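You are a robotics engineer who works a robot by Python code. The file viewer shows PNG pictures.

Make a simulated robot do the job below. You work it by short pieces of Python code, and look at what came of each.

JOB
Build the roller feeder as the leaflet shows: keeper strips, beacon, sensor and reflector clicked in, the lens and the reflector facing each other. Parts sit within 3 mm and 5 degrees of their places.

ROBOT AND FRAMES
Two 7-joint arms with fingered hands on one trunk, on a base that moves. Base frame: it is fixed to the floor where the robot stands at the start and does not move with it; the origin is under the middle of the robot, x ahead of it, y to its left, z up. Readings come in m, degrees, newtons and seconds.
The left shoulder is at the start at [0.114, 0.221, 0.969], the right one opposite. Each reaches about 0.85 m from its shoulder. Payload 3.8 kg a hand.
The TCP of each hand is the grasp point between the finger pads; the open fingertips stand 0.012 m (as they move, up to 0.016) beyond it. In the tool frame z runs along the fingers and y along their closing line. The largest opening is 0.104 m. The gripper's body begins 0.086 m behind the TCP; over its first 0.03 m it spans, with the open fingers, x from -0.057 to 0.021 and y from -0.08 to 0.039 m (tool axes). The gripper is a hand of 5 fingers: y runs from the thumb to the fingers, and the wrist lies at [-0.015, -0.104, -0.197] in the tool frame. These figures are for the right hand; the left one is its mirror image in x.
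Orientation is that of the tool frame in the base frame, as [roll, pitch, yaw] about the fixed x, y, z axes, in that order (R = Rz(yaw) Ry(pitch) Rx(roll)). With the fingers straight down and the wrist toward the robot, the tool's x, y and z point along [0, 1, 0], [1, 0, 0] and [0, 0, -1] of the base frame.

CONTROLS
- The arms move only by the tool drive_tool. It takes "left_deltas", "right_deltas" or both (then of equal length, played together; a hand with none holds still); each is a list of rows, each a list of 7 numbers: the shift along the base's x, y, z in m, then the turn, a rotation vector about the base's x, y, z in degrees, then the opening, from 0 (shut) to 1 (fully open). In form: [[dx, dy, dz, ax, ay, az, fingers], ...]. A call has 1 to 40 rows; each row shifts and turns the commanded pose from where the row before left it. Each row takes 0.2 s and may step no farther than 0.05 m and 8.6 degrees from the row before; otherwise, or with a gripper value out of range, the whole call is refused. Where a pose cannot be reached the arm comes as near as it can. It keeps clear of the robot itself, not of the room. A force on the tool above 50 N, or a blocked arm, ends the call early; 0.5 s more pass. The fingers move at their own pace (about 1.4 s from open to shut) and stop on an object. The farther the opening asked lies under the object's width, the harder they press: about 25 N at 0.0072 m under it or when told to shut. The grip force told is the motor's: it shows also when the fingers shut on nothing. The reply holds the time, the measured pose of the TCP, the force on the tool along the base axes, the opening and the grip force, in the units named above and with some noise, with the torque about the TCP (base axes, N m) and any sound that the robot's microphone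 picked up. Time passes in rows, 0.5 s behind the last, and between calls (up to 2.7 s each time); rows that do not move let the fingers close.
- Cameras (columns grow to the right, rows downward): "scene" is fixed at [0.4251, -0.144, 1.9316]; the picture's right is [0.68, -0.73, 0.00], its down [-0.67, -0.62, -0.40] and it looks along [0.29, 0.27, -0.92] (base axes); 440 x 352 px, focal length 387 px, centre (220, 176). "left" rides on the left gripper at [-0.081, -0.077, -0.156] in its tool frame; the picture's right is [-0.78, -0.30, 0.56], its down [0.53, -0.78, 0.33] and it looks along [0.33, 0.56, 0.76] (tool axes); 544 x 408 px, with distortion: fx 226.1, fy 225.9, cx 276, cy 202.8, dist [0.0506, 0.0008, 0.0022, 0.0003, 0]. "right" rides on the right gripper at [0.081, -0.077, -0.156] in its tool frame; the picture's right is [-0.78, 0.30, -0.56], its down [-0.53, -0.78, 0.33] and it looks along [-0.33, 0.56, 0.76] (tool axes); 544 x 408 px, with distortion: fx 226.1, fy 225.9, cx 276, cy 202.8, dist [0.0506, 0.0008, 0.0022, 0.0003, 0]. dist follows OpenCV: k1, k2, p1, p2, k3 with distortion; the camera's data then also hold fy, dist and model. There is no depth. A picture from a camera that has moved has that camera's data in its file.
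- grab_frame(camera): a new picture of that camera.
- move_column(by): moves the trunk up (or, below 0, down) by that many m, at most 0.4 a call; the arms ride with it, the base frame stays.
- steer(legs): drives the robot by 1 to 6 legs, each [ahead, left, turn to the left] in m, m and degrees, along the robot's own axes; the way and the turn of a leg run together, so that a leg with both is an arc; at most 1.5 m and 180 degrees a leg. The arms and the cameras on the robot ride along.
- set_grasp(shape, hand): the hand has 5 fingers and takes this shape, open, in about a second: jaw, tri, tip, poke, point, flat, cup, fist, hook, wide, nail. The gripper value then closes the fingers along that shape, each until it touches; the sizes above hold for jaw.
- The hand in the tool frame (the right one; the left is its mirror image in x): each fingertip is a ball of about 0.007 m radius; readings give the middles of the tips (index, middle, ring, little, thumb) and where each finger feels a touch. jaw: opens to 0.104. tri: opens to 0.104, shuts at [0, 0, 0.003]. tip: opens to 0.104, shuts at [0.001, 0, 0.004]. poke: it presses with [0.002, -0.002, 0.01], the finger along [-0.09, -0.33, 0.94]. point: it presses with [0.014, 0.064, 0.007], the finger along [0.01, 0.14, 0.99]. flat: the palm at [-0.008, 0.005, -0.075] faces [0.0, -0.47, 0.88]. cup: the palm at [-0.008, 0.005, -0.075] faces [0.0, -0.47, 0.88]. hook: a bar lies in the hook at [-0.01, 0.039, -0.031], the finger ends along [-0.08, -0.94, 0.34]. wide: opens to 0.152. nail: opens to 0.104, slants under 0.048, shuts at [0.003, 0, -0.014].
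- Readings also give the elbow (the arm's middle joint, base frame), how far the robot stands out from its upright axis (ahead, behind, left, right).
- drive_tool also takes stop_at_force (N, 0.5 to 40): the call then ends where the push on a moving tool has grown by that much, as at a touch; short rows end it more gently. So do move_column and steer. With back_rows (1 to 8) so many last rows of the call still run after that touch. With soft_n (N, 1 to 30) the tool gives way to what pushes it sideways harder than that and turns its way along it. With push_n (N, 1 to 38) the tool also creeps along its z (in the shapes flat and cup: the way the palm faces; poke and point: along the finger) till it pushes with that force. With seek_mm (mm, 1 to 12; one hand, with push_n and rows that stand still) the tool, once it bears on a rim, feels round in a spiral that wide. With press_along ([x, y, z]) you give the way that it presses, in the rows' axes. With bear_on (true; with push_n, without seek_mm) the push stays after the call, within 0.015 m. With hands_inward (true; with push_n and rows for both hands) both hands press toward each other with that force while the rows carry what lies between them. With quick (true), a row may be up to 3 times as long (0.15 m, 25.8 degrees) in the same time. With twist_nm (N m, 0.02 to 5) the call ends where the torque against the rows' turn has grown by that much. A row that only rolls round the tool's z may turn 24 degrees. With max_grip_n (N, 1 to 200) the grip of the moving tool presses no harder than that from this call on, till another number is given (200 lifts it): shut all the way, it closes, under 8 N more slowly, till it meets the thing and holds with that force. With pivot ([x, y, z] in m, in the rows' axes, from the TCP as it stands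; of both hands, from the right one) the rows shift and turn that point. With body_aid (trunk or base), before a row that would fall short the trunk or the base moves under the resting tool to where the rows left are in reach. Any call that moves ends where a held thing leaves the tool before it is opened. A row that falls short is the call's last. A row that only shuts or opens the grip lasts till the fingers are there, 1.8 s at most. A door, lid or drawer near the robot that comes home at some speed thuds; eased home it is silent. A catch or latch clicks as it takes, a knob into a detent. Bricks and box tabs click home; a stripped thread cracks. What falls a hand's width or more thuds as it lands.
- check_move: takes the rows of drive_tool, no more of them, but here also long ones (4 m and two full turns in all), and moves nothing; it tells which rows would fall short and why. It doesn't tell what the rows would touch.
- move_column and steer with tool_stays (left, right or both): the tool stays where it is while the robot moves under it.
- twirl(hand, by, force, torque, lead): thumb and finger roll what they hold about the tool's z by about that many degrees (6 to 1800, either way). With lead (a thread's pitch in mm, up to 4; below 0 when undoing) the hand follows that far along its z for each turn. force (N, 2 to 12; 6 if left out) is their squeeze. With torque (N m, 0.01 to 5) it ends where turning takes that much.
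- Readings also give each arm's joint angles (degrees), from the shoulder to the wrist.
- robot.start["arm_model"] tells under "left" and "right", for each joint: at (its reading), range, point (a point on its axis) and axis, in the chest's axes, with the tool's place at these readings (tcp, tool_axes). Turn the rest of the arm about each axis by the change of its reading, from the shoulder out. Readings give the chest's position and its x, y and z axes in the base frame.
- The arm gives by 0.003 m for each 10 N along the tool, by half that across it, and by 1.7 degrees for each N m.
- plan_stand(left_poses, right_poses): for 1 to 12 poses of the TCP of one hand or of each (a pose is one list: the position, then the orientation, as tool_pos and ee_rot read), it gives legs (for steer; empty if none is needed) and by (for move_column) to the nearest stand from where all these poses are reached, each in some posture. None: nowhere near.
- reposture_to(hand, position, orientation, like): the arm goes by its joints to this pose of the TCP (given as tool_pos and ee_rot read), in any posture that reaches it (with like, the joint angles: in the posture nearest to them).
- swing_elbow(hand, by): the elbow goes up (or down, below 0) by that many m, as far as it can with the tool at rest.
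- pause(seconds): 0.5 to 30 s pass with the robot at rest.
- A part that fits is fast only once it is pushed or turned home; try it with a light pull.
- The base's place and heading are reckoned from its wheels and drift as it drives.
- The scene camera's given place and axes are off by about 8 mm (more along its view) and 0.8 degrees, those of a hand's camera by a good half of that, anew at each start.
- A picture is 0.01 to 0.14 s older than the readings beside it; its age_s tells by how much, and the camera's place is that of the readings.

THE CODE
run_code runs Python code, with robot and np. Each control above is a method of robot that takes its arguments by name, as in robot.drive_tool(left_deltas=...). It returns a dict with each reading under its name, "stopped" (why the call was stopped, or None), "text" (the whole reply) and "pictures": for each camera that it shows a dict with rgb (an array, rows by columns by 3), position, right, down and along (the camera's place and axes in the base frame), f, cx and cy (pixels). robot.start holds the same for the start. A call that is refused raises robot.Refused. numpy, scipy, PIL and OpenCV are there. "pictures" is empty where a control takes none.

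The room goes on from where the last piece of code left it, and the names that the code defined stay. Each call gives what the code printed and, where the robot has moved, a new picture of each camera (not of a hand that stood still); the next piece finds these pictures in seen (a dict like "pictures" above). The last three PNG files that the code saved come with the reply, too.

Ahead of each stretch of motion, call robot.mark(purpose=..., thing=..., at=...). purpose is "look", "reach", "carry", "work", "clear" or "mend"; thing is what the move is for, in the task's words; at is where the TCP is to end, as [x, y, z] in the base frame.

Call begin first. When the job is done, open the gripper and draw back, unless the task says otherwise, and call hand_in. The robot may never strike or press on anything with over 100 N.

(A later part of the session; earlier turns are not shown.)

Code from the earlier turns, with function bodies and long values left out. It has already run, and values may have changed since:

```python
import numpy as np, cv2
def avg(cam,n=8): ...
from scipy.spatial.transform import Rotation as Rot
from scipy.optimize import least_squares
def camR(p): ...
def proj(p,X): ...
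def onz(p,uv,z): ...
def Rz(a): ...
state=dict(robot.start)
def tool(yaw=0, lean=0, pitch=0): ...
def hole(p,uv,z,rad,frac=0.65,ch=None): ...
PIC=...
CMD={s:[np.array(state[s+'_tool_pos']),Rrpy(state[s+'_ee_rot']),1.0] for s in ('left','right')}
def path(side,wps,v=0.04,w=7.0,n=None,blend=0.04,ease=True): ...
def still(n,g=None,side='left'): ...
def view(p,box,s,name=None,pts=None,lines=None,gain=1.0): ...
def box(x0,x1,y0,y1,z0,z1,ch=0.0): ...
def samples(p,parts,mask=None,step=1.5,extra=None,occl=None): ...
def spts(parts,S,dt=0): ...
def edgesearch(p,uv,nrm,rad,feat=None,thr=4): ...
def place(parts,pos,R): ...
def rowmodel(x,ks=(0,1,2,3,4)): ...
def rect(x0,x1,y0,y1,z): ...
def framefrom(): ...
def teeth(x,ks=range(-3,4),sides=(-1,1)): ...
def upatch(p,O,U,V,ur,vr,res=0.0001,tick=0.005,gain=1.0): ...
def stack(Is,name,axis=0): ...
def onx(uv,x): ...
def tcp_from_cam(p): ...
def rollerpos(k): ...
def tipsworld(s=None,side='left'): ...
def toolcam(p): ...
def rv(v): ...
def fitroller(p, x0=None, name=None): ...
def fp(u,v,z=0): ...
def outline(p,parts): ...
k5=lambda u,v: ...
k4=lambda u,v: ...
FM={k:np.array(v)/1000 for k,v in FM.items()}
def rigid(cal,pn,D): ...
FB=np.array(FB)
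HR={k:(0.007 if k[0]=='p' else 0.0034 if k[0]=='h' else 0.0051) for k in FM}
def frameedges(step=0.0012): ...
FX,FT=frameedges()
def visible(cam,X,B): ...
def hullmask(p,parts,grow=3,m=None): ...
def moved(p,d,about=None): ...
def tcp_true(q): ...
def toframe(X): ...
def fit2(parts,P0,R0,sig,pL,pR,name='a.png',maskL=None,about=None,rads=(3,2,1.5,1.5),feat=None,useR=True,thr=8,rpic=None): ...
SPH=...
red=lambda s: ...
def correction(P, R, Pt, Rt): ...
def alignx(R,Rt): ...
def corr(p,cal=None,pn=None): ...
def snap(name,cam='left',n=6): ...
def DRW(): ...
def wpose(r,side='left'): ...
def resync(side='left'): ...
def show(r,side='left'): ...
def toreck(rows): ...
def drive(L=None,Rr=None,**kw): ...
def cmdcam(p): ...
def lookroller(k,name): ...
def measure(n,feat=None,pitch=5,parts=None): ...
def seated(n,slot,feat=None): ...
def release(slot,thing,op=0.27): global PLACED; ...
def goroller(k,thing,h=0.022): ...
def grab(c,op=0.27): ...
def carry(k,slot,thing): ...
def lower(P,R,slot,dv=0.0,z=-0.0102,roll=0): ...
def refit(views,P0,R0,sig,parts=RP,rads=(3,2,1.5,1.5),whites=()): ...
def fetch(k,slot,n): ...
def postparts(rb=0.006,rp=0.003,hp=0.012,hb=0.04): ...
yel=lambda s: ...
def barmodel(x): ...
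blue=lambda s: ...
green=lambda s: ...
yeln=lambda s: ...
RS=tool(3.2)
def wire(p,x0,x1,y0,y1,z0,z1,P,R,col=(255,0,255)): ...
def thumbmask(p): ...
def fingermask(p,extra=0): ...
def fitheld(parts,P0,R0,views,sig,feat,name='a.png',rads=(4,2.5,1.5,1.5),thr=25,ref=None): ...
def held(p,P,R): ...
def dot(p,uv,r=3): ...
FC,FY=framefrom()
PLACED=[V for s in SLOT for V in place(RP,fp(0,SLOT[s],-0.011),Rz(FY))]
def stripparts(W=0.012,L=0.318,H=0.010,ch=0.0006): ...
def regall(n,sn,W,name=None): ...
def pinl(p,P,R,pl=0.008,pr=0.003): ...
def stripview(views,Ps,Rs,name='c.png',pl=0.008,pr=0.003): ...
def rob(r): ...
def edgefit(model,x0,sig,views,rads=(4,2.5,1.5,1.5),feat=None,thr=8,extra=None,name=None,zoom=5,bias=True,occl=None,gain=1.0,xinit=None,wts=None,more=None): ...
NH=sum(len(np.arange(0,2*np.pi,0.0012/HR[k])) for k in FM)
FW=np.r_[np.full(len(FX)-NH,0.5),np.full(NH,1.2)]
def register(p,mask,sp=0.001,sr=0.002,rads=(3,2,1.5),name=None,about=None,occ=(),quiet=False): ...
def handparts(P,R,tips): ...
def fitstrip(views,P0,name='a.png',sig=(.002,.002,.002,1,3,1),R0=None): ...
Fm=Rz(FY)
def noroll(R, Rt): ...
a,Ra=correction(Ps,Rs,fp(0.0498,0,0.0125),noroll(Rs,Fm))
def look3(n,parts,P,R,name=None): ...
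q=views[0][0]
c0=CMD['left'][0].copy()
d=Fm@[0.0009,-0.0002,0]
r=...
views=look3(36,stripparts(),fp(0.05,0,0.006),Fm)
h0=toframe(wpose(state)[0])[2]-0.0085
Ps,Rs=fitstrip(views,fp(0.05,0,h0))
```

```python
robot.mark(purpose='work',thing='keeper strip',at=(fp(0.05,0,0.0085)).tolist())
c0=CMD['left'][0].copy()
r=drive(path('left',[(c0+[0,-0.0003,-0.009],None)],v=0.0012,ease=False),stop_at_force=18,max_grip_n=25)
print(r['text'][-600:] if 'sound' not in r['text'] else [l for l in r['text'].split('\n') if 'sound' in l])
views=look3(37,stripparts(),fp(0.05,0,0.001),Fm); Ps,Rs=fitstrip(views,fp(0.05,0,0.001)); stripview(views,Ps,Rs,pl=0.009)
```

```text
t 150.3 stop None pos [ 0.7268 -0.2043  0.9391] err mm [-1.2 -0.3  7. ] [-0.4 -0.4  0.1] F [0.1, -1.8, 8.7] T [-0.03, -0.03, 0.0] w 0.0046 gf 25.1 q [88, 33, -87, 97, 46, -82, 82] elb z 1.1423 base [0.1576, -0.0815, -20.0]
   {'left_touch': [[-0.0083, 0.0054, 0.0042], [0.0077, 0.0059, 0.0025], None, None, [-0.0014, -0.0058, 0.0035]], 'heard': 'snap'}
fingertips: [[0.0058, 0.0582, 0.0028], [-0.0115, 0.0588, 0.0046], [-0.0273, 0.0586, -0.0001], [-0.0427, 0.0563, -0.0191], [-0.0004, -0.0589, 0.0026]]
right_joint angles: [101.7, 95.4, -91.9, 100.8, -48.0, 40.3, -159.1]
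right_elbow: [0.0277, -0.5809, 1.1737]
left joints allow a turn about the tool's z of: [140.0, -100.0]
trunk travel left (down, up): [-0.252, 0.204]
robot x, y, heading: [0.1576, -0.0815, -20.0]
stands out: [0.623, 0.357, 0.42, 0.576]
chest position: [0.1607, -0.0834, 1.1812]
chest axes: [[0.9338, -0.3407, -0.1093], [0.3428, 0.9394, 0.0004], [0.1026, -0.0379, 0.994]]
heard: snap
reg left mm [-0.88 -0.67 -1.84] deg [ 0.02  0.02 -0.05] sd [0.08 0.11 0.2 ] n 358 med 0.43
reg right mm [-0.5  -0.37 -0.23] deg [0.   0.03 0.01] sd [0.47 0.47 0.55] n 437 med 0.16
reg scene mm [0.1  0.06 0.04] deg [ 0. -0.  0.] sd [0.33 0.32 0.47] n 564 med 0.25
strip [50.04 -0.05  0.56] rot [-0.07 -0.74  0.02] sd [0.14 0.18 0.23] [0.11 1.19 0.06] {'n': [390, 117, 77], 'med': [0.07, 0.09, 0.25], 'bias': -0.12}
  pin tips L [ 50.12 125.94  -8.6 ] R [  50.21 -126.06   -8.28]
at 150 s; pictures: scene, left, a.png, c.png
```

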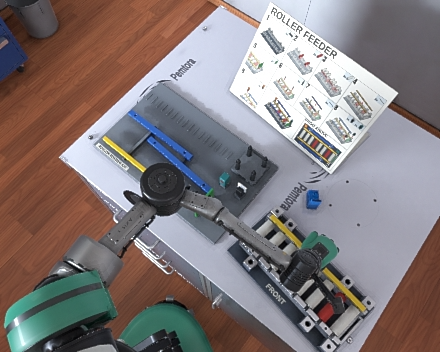

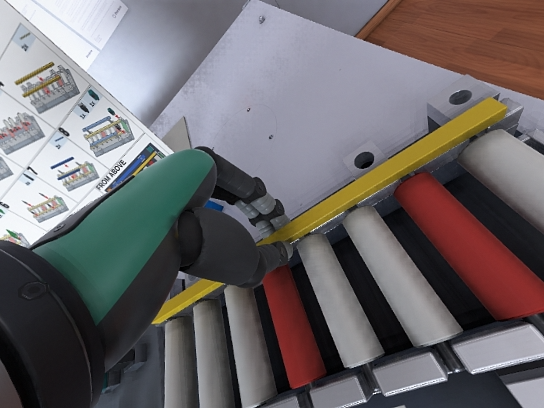

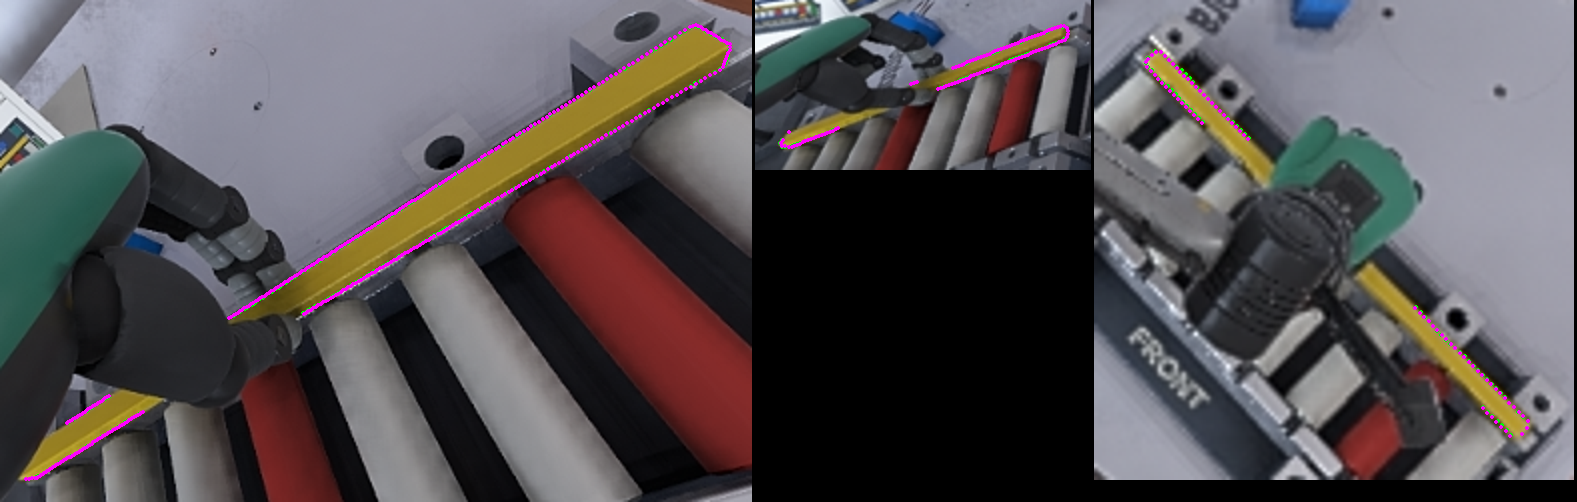

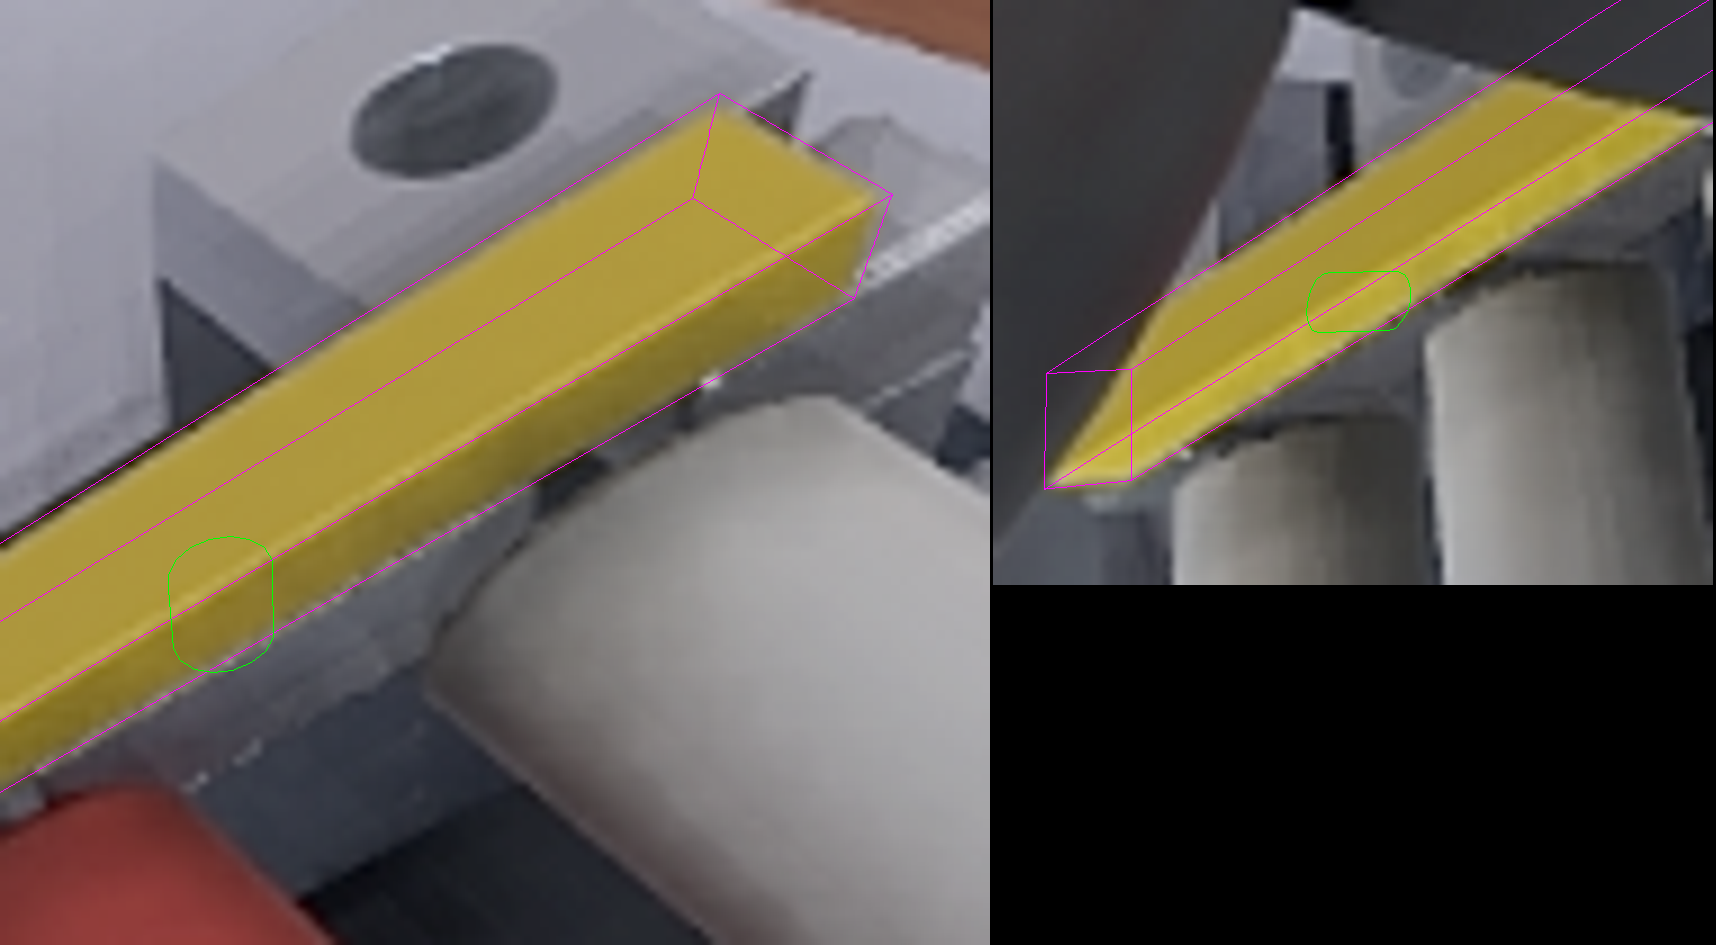

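```python
c0=CMD['left'][0].copy()
r=drive(path('left',[(c0+[0,0,-0.005],None)],v=0.002,ease=False),stop_at_force=14)
if r['stopped']: resync()
z=wpose(state)[0][2]; print(z)
c1=CMD['left'][0].copy(); c1[2]=0.9391+0.0035
r=drive(path('left',[(c1,None)],v=0.003,ease=False)+still(2))
views=look3(38,stripparts(),fp(0.05,0,0.001),Fm); Ps,Rs=fitstrip(views,fp(0.05,0,0.001))
```

```text
t 151.1 stop None pos [ 0.7281 -0.2048  0.9366] err mm [ 0.1 -0.8  9.5] [-0.4 -0.7  0.2] F [-0.4, -0.4, 15.7] T [-0.04, -0.03, -0.03] w 0.0047 gf 25.3 q [88, 33, -87, 97, 46, -82, 82] elb z 1.14 base [0.1576, -0.0815, -20.0]
   {'left_touch': [[-0.0077, 0.0062, 0.0043], [0.0076, 0.0059, 0.003], None, None, [-0.001, -0.0063, 0.0023]]}
0.9366
t 153.2 stop None pos [ 0.7263 -0.2039  0.9398] err mm [-1.7  0.1 -2.8] [ 0.2  0.3 -0.2] F [-0.19, -2.27, -6.41] T [-0.02, -0.05, -0.01] w 0.0045 gf 25.6 q [88, 33, -87, 97, 47, -83, 81] elb z 1.1414 base [0.1576, -0.0815, -20.0]
   {'left_touch': [[-0.0094, 0.0059, 0.004], [0.0093, 0.0052, 0.0041], None, None, [-0.0005, -0.0056, 0.0024]]}
reg left mm [-0.87 -0.22 -0.36] deg [ 0.01  0.02 -0.06] sd [0.08 0.11 0.2 ] n 362 med 0.39
reg right mm [ 0.55 -0.25  0.32] deg [ 0.   -0.02 -0.01] sd [0.47 0.47 0.55] n 429 med 0.16
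reg scene mm [0.1  0.06 0.04] deg [ 0. -0.  0.] sd [0.33 0.32 0.47] n 565 med 0.25
strip [49.97 -0.12  0.69] rot [ 0.07 -1.25  0.12] sd [0.13 0.19 0.19] [0.1  1.08 0.05] {'n': [395, 131, 65], 'med': [0.07, 0.08, 0.27], 'bias': -0.12}
  pin tips L [ 49.91 125.89  -8.15] R [  50.43 -126.11   -8.47]
at 153 s; pictures: scene, a.png
```

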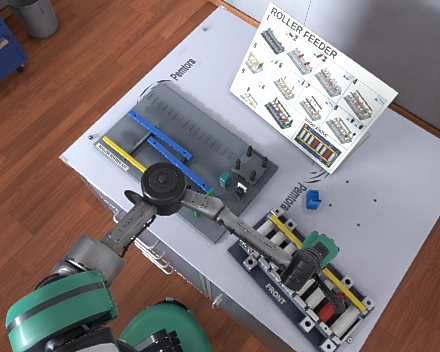

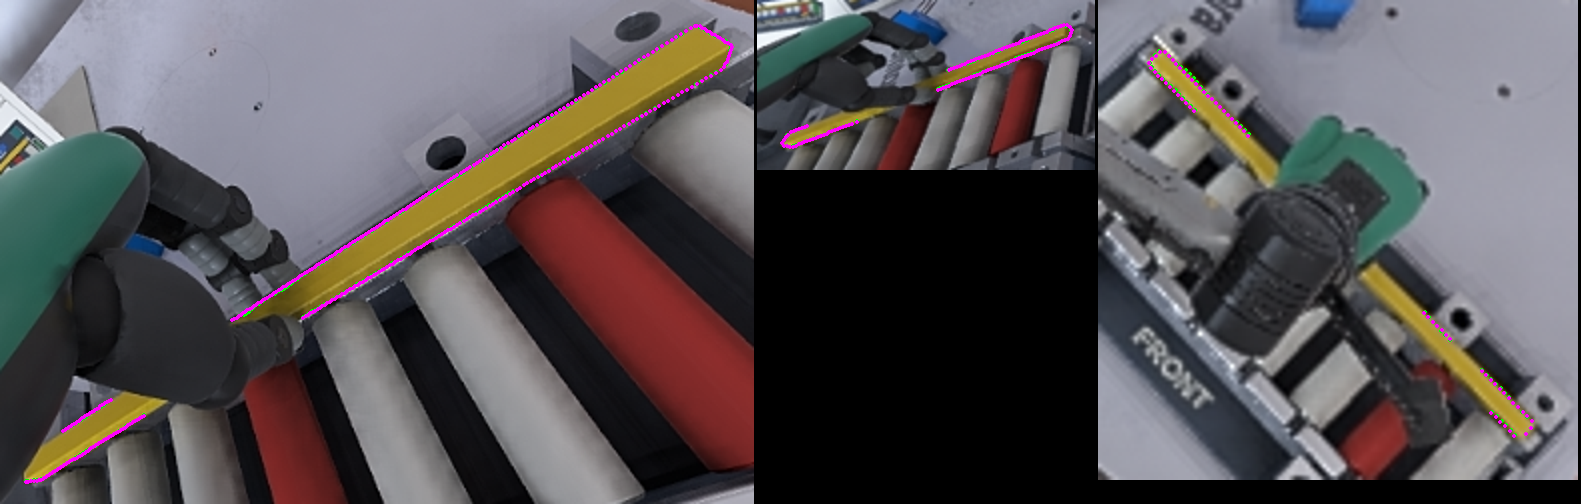

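```python
PLACED+=place(stripparts(),fp(0.05,0,0.0003),Fm)
robot.mark(purpose='clear',thing='keeper strip',at=(CMD['left'][0]+[0,0,0.06]).tolist())
r=drive([[0,0,-0.0025,0,0,0,0.0]]+still(1,0.17))
g=np.array([0.6119,0.3253,0.9007])-[0.0005,-0.0008,0.0]; g0=CMD['left'][0].copy()
robot.mark(purpose='reach',thing='keeper strip',at=g.tolist())
rows=path('left',[(g0+[0,0,0.07],None,0.17),([0.66,0.12,1.015],RS,0.17),(g+[0,-0.01,0.09],RS,0.17),(g+[0,0,0.018],RS,0.17)],v=0.042,blend=0.05)
chk=robot.check_move(left_deltas=toreck(rows+[[0,0,-0.018,0,0,0,0.17]]))['text']; print(chk[:200])
if chk.startswith('every'):
    r=drive(rows+still(1,0.17)); p=snap('L39'); off=wpose(state)[0]-CMD['left'][0]
    x,sd,info=edgefit(lambda x:place(stripparts(0.012,0.318),x[:3],Rz(x[3])),[*(np.array([0.6119,0.3253,0.8918])-off),3.2],[.002,.002,.0006,.3],[(cmdcam(p),fingermask(p))],feat=yel,rads=(4,2.5,1.5,1.5),thr=25,bias=False,name='a.png'); print(x,(x[:3]-CMD['left'][0])*1000,sd*1000,info)
```

```text
t 154.9 stop None pos [ 0.7282 -0.2044  0.94  ] err mm [ 0.2 -0.4 -0.1] [ 0.1  0.2 -0.1] F [0.1, 0.1, -1.0] T [-0.02, -0.01, -0.02] w 0.0159 gf 0.0 q [88, 33, -87, 97, 47, -83, 81] elb z 1.1414 base [0.1577, -0.0815, -20.0]
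every row is in reach
left fingertips at the last pose, as now bent (base frame): [[0.628, 0.319, 0.897], [0.627, 0.336, 0.897], [0.602, 0.351, 0.958], [0.602, 0.362, 0.964], [0.593, 0.325, 0.897]]
t 159.1 stop None pos [0.6117 0.3252 0.9196] err mm [ 0.3 -0.9  0.9] [-0.2  0.1 -0.1] F [0.5, 0.6, -0.3] T [-0.01, 0.02, 0.01] w 0.016 gf 0.0 q [93, 133, -100, 127, 68, -44, 26] elb z 1.1833 base [0.1576, -0.0815, -20.0]
[0.6142 0.326  0.8899 2.9158] [  2.8138  -0.077  -28.7627] [ 0.1985  0.2006  0.3999 20.0106] {'n': [348], 'med': [0.11], 'bias': -0.0}
at 159 s; pictures: scene, left, a.png
```

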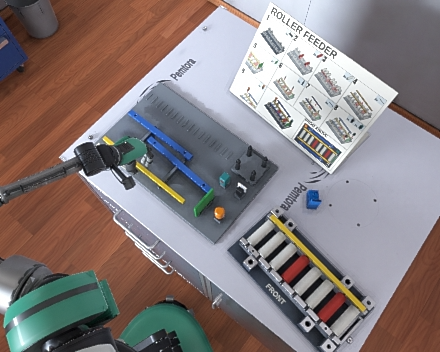

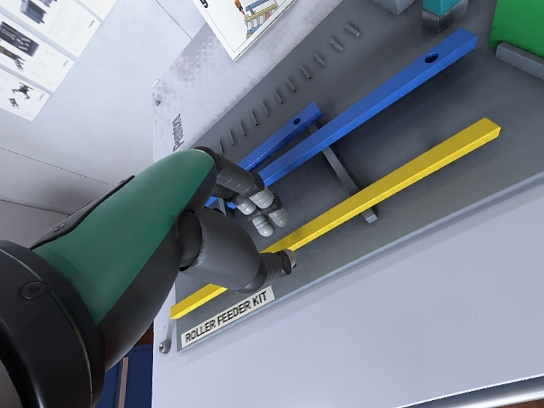

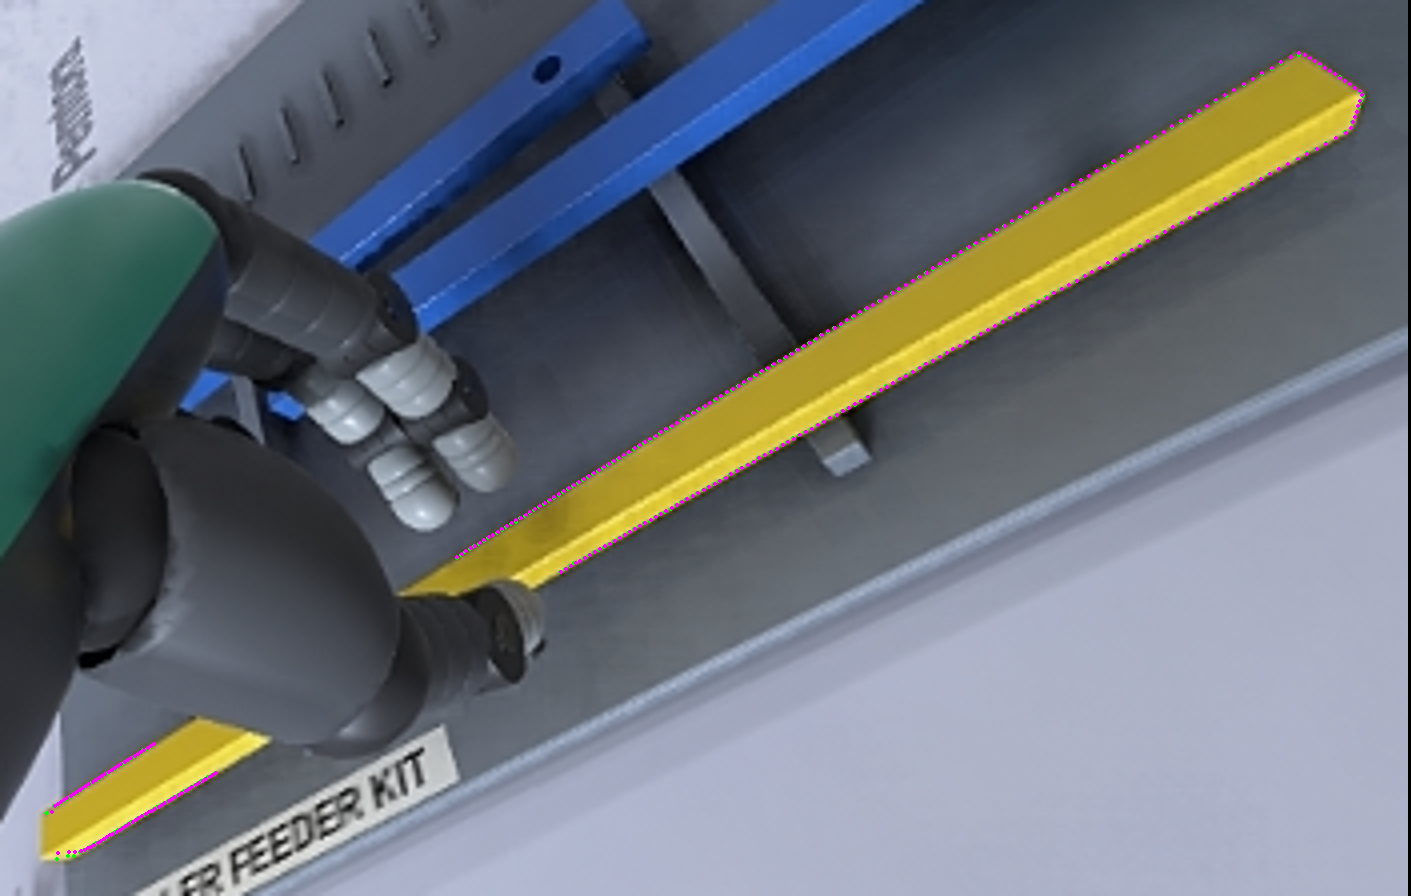

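```python
g=CMD['left'][0]+[0.002,0,-0.0183]
r=drive(path('left',[(g,RS,0.17)],v=0.006),stop_at_force=4)
if r['stopped'] is None:
    r=drive(still(1,0.0),max_grip_n=15)
    robot.mark(purpose='carry',thing='keeper strip',at=(fp(-0.05,0,0.009)).tolist())
    tgt=fp(-0.05,0.001,0.0085+0.016)
    rows=path('left',[(g+[0,0,0.105],None,0),(tgt+[0,0.03,0.075],tool(FY-0.4),0),(tgt,tool(FY-0.4),0)],v=0.035,blend=0.035)
    r=drive(rows+still(2,0))
    views=look3(40,stripparts(),fp(-0.05,0,0.016),Fm,name='b.png'); Ps,Rs=fitstrip(views,fp(-0.05,0,0.016)); stripview(views,Ps,Rs,pl=0.009)
```

```text
t 160.6 stop None pos [0.6142 0.3263 0.9002] err mm [ 0.8  0.2 -0.2] [-0.2  0.1 -0.1] F [0.6, -0.4, 0.6] T [0.04, -0.01, -0.04] w 0.016 gf 0.1 q [93, 132, -104, 126, 66, -42, 28] elb z 1.1816 base [0.1576, -0.0815, -20.0]
t 161.5 stop None pos [0.6143 0.3263 0.9002] err mm [ 0.9  0.2 -0.2] [-0.2  0.1 -0.1] F [0.06, -0.06, 0.19] T [-0.04, 0.0, -0.01] w 0.0069 gf 14.7 q [93, 132, -104, 126, 66, -42, 28] elb z 1.1816 base [0.1577, -0.0815, -20.0]
   {'left_touch': [[-0.0076, 0.0063, 0.0038], [0.0095, 0.0063, 0.0038], None, None, [0.0005, -0.0053, 0.0033]]}
t 164.2 stop None pos [0.6223 0.1437 1.015 ] err mm [ -5.2 337.   60.4] [0.  0.3 5.6] F [0.1, -0.2, 0.3] T [-0.02, -0.03, -0.01] w 0.0048 gf 14.4 q [91, 112, -77, 144, 68, -71, 56] elb z 1.1907 base [0.1576, -0.0815, -20.0]
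   {'left_touch': [[-0.0094, 0.0058, 0.0041], [0.008, 0.0064, 0.0039], None, None, [-0.0006, -0.0064, 0.004]], 'left hand out of reach, approached as far as the arm can': 'row 10 (row 10: joint 4 at its end (1 is at the shoulder); short by 0.035 m and 1.0 degrees)'}
reg left mm [-0.14 -0.82  0.88] deg [ 0.01 -0.01 -0.  ] sd [0.41 0.3  0.49] n 202 med 0.19
reg right mm [ 0.52 -0.2   0.35] deg [ 0.   -0.02 -0.01] sd [0.46 0.48 0.56] n 492 med 0.17
reg scene mm [ 0.16 -0.01  0.05] deg [-0. -0. -0.] sd [0.35 0.32 0.47] n 524 med 0.27
strip [-52.07   0.88  15.18] rot [-0.3  -0.73 -0.4 ] sd [1.04 1.22 1.83] [0.85 2.97 0.44] {'n': [21, 3], 'med': [0.17, 0.45], 'bias': -0.01}
  pin tips L [-51.08 126.83   5.52] R [ -52.84 -125.16    6.84]
at 164 s; pictures: scene, left, b.png, a.png, c.png
```

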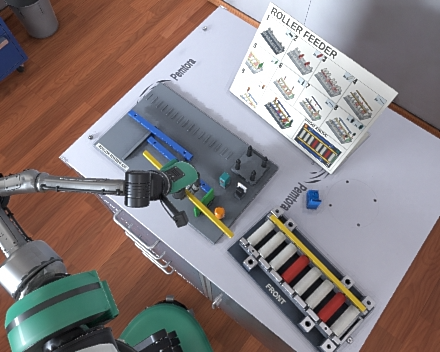

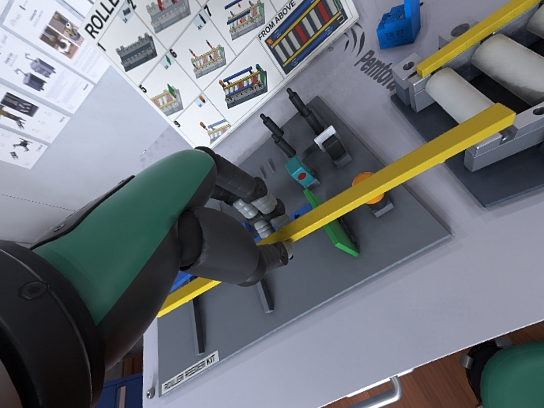

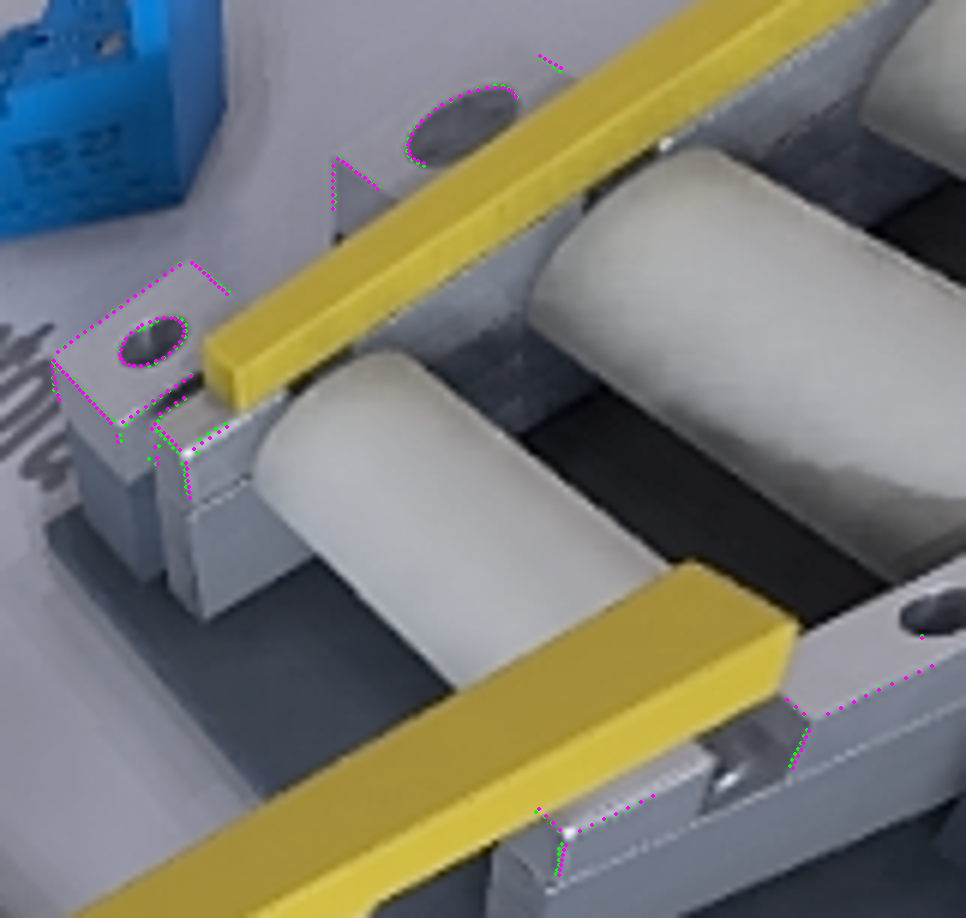

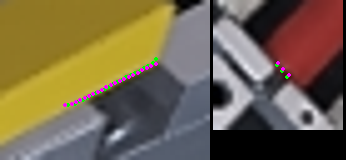

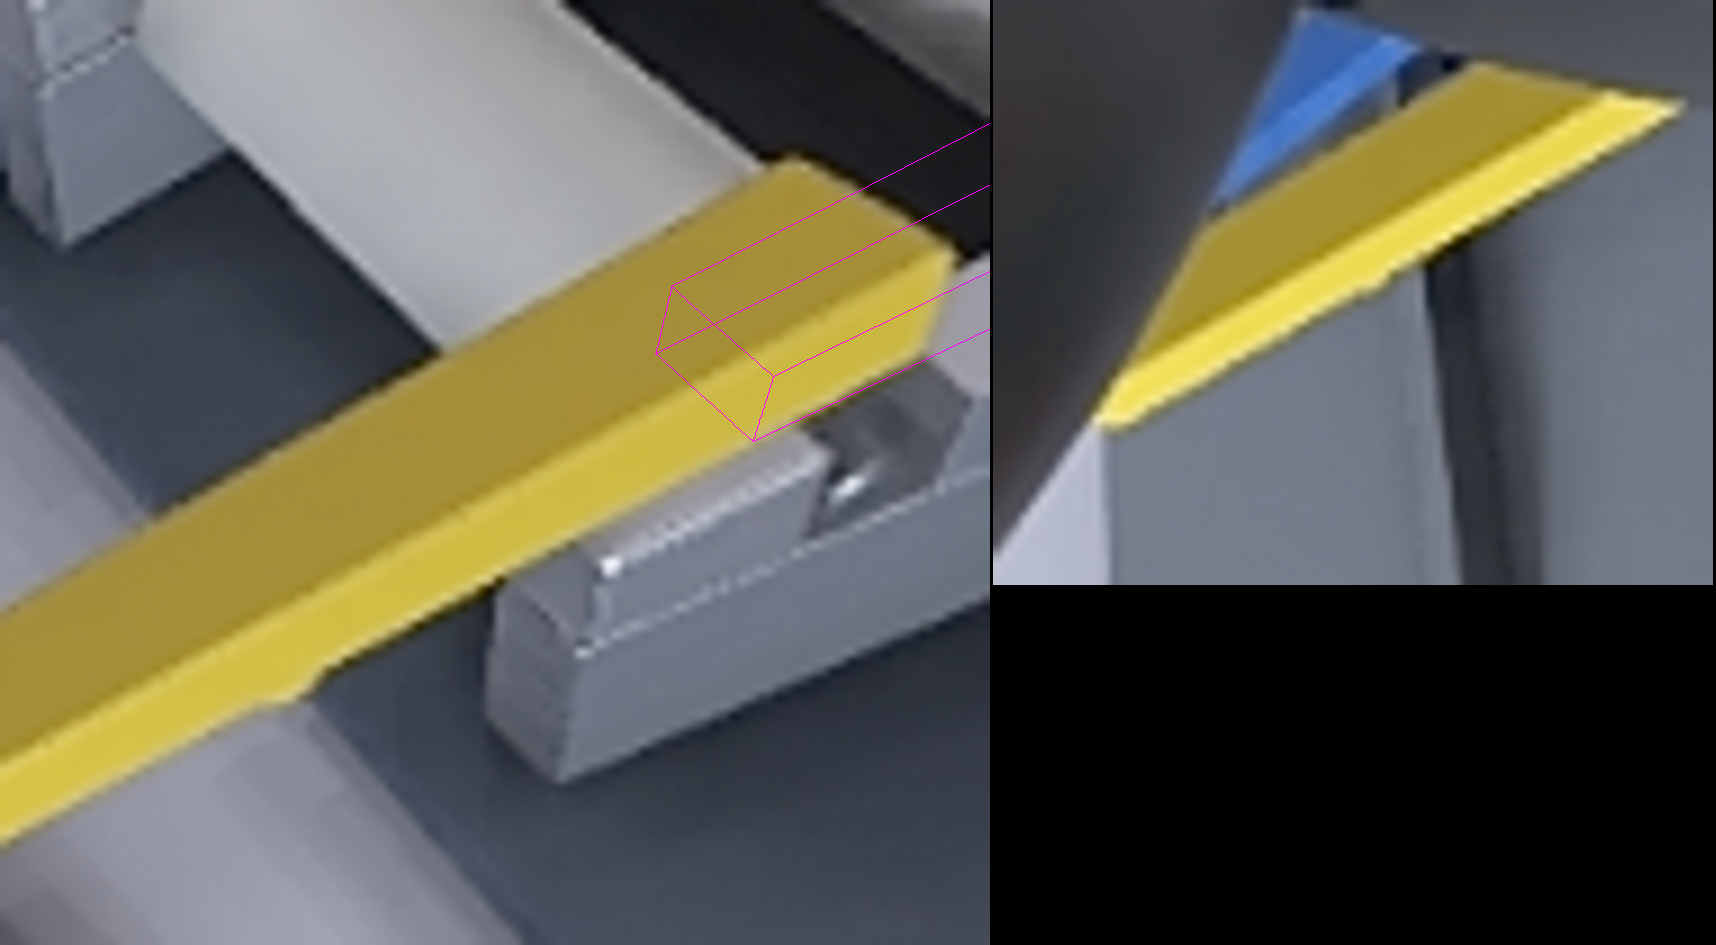

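```python
resync()
def safe(rows,**kw):
    chk=robot.check_move(left_deltas=toreck(rows))['text']
    if not chk.startswith('every'): print(chk[:400]); raise RuntimeError('not in reach')
    return drive(rows,**kw)
RQ=tool(FY-0.3)
rows=path('left',[([0.675,0.04,1.015],RQ,0),(tgt+[0.012,0.03,0.055],RQ,0),(tgt+[0,0,0.004],RQ,0)],v=0.03,blend=0.04)
r=safe(rows+still(2,0))
P0=wpose(state)[0]+[0,0,-0.0085]
views=look3(40,stripparts(),P0,Fm,name='b.png'); Ps,Rs=fitstrip(views,P0); stripview(views,Ps,Rs,pl=0.009)
```

```text
t 167.8 stop None pos [ 0.6281 -0.1925  0.9577] err mm [ 0.6  0.8 -0.9] [-0.2 -0.1  0.2] F [-0.02, -0.02, -0.57] T [-0.02, -0.03, -0.03] w 0.0054 gf 15.1 q [88, 36, -85, 118, 47, -96, 93] elb z 1.1408 base [0.1577, -0.0815, -20.0]
   {'left_touch': [[-0.009, 0.0054, 0.0045], [0.0088, 0.0067, 0.0027], None, None, [-0.0009, -0.0064, 0.0026]]}
reg left mm [-0.84 -0.35  0.46] deg [ 0.03  0.03 -0.03] sd [0.1  0.09 0.13] n 638 med 0.26
reg right mm [ 0.52 -0.15  0.33] deg [-0.01 -0.02 -0.01] sd [0.46 0.46 0.55] n 499 med 0.16
reg scene mm [0.16 0.   0.04] deg [-0. -0. -0.] sd [0.36 0.33 0.48] n 390 med 0.24
strip [-50.47   1.06  17.98] rot [0.8  1.15 0.28] sd [0.22 0.15 0.37] [0.15 1.37 0.08] {'n': [383, 135, 80], 'med': [0.05, 0.08, 0.3], 'bias': -0.05}
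  pin tips L [-51.25 127.17  10.74] R [ -50.04 -124.8     7.22]
at 168 s; pictures: scene, left, b.png, a.png, c.png
```

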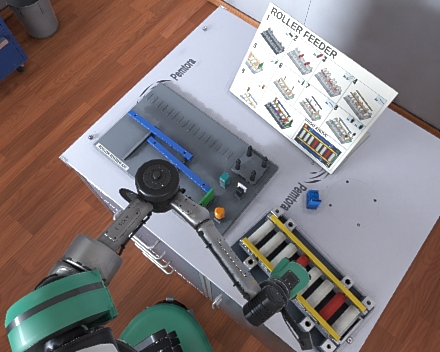

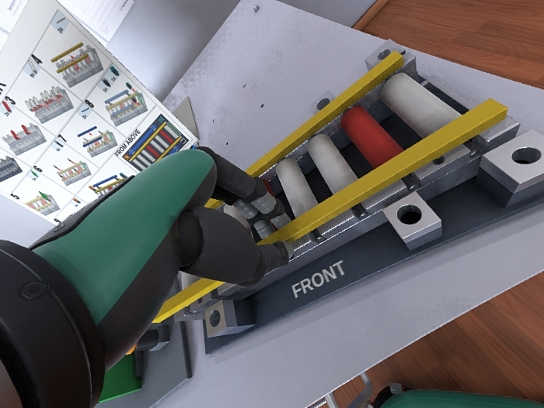

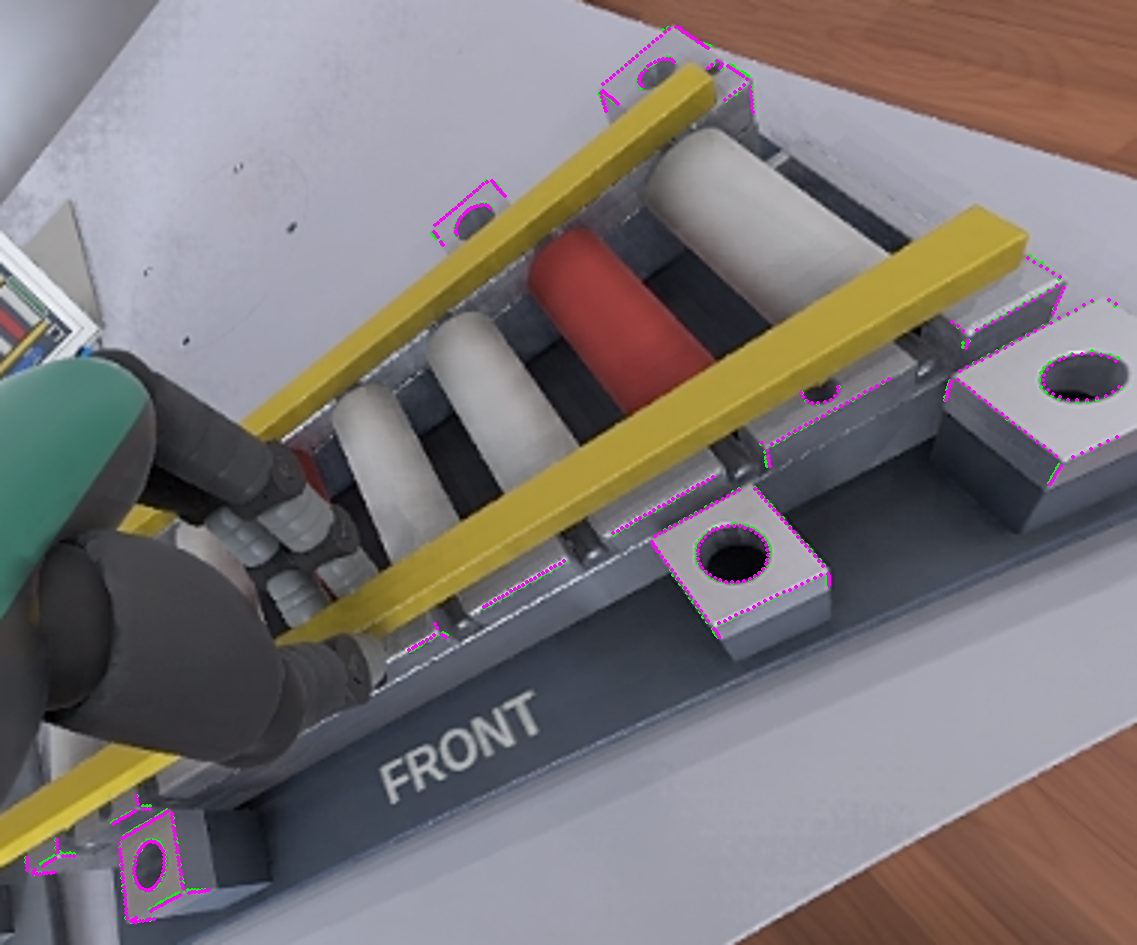

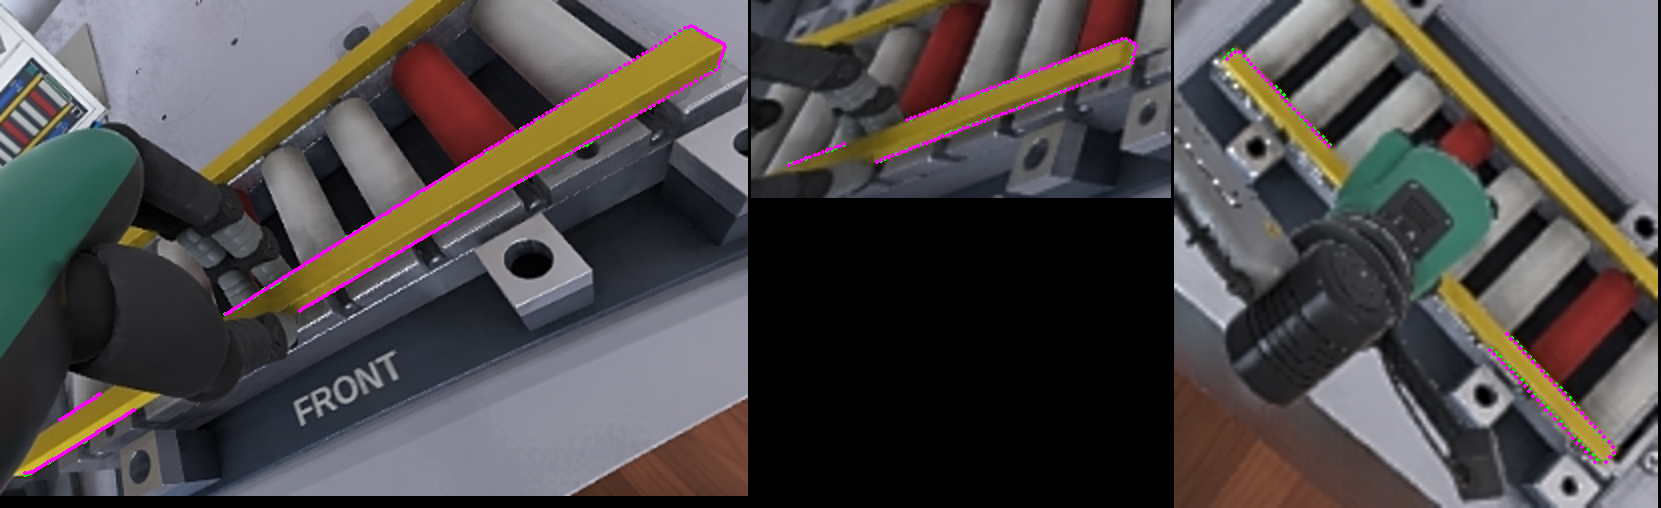

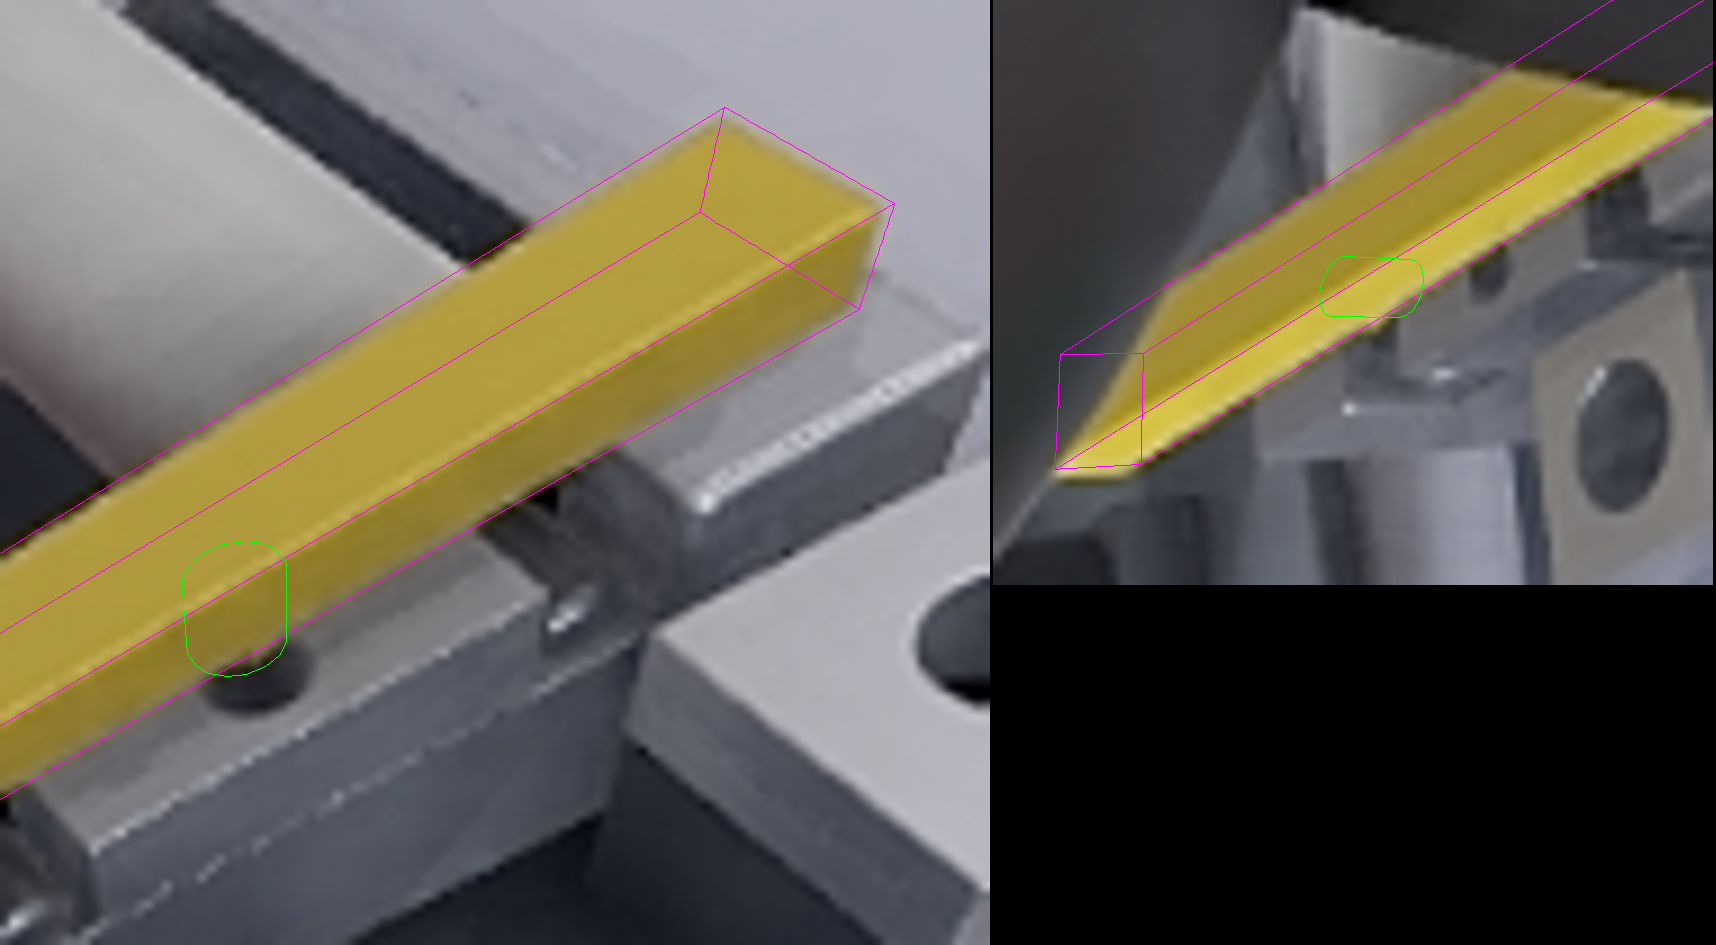

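```python
Ps,Rs=fitstrip(views,Ps+[0,0,-0.0005],R0=Fm@rv([0.4,0,0.2]))
a,Ra=correction(Ps,Rs,fp(-0.05,0,0.0125),noroll(Rs,Fm))
r=drive(path('left',[(a,Ra)],v=0.003)+still(1))
views=look3(41,stripparts(),fp(-0.05,0,0.0125),Fm); Ps,Rs=fitstrip(views,fp(-0.05,0,0.0125)); stripview(views,Ps,Rs,pl=0.009)
```

```text
strip [-50.46   1.05  17.96] rot [0.8  1.18 0.29] sd [0.22 0.15 0.37] [0.15 1.38 0.08] {'n': [384, 134, 80], 'med': [0.06, 0.08, 0.33], 'bias': -0.05}
  pin tips L [-51.26 127.17  10.73] R [ -50.04 -124.81    7.2 ]
t 169.0 stop None pos [ 0.6266 -0.1937  0.9516] err mm [-1.3  0.6 -1.5] [0.3 0.3 0.1] F [0.0, -0.5, 0.3] T [0.01, -0.01, -0.02] w 0.0054 gf 15.2 q [87, 36, -85, 118, 46, -95, 93] elb z 1.1353 base [0.1577, -0.0815, -20.0]
   {'left_touch': [[-0.0087, 0.0061, 0.0038], [0.0085, 0.006, 0.0029], None, None, [-0.0019, -0.0061, 0.0031]]}
reg left mm [-1.61  1.61  0.37] deg [ 0.03  0.02 -0.01] sd [0.1  0.1  0.13] n 624 med 0.29
reg right mm [ 0.61 -0.1   0.32] deg [-0.01 -0.02 -0.01] sd [0.46 0.47 0.55] n 479 med 0.17
reg scene mm [ 0.18 -0.01  0.05] deg [-0. -0.  0.] sd [0.36 0.33 0.48] n 394 med 0.23
strip [-50.89  -0.1   13.36] rot [ 0.4   0.95 -1.18] sd [0.19 0.15 0.34] [0.14 1.36 0.07] {'n': [380, 132, 95], 'med': [0.05, 0.1, 0.4], 'bias': -0.03}
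  pin tips L [-48.43 125.94   5.21] R [ -53.65 -126.      3.51]
at 169 s; pictures: scene, left, a.png, c.png
```

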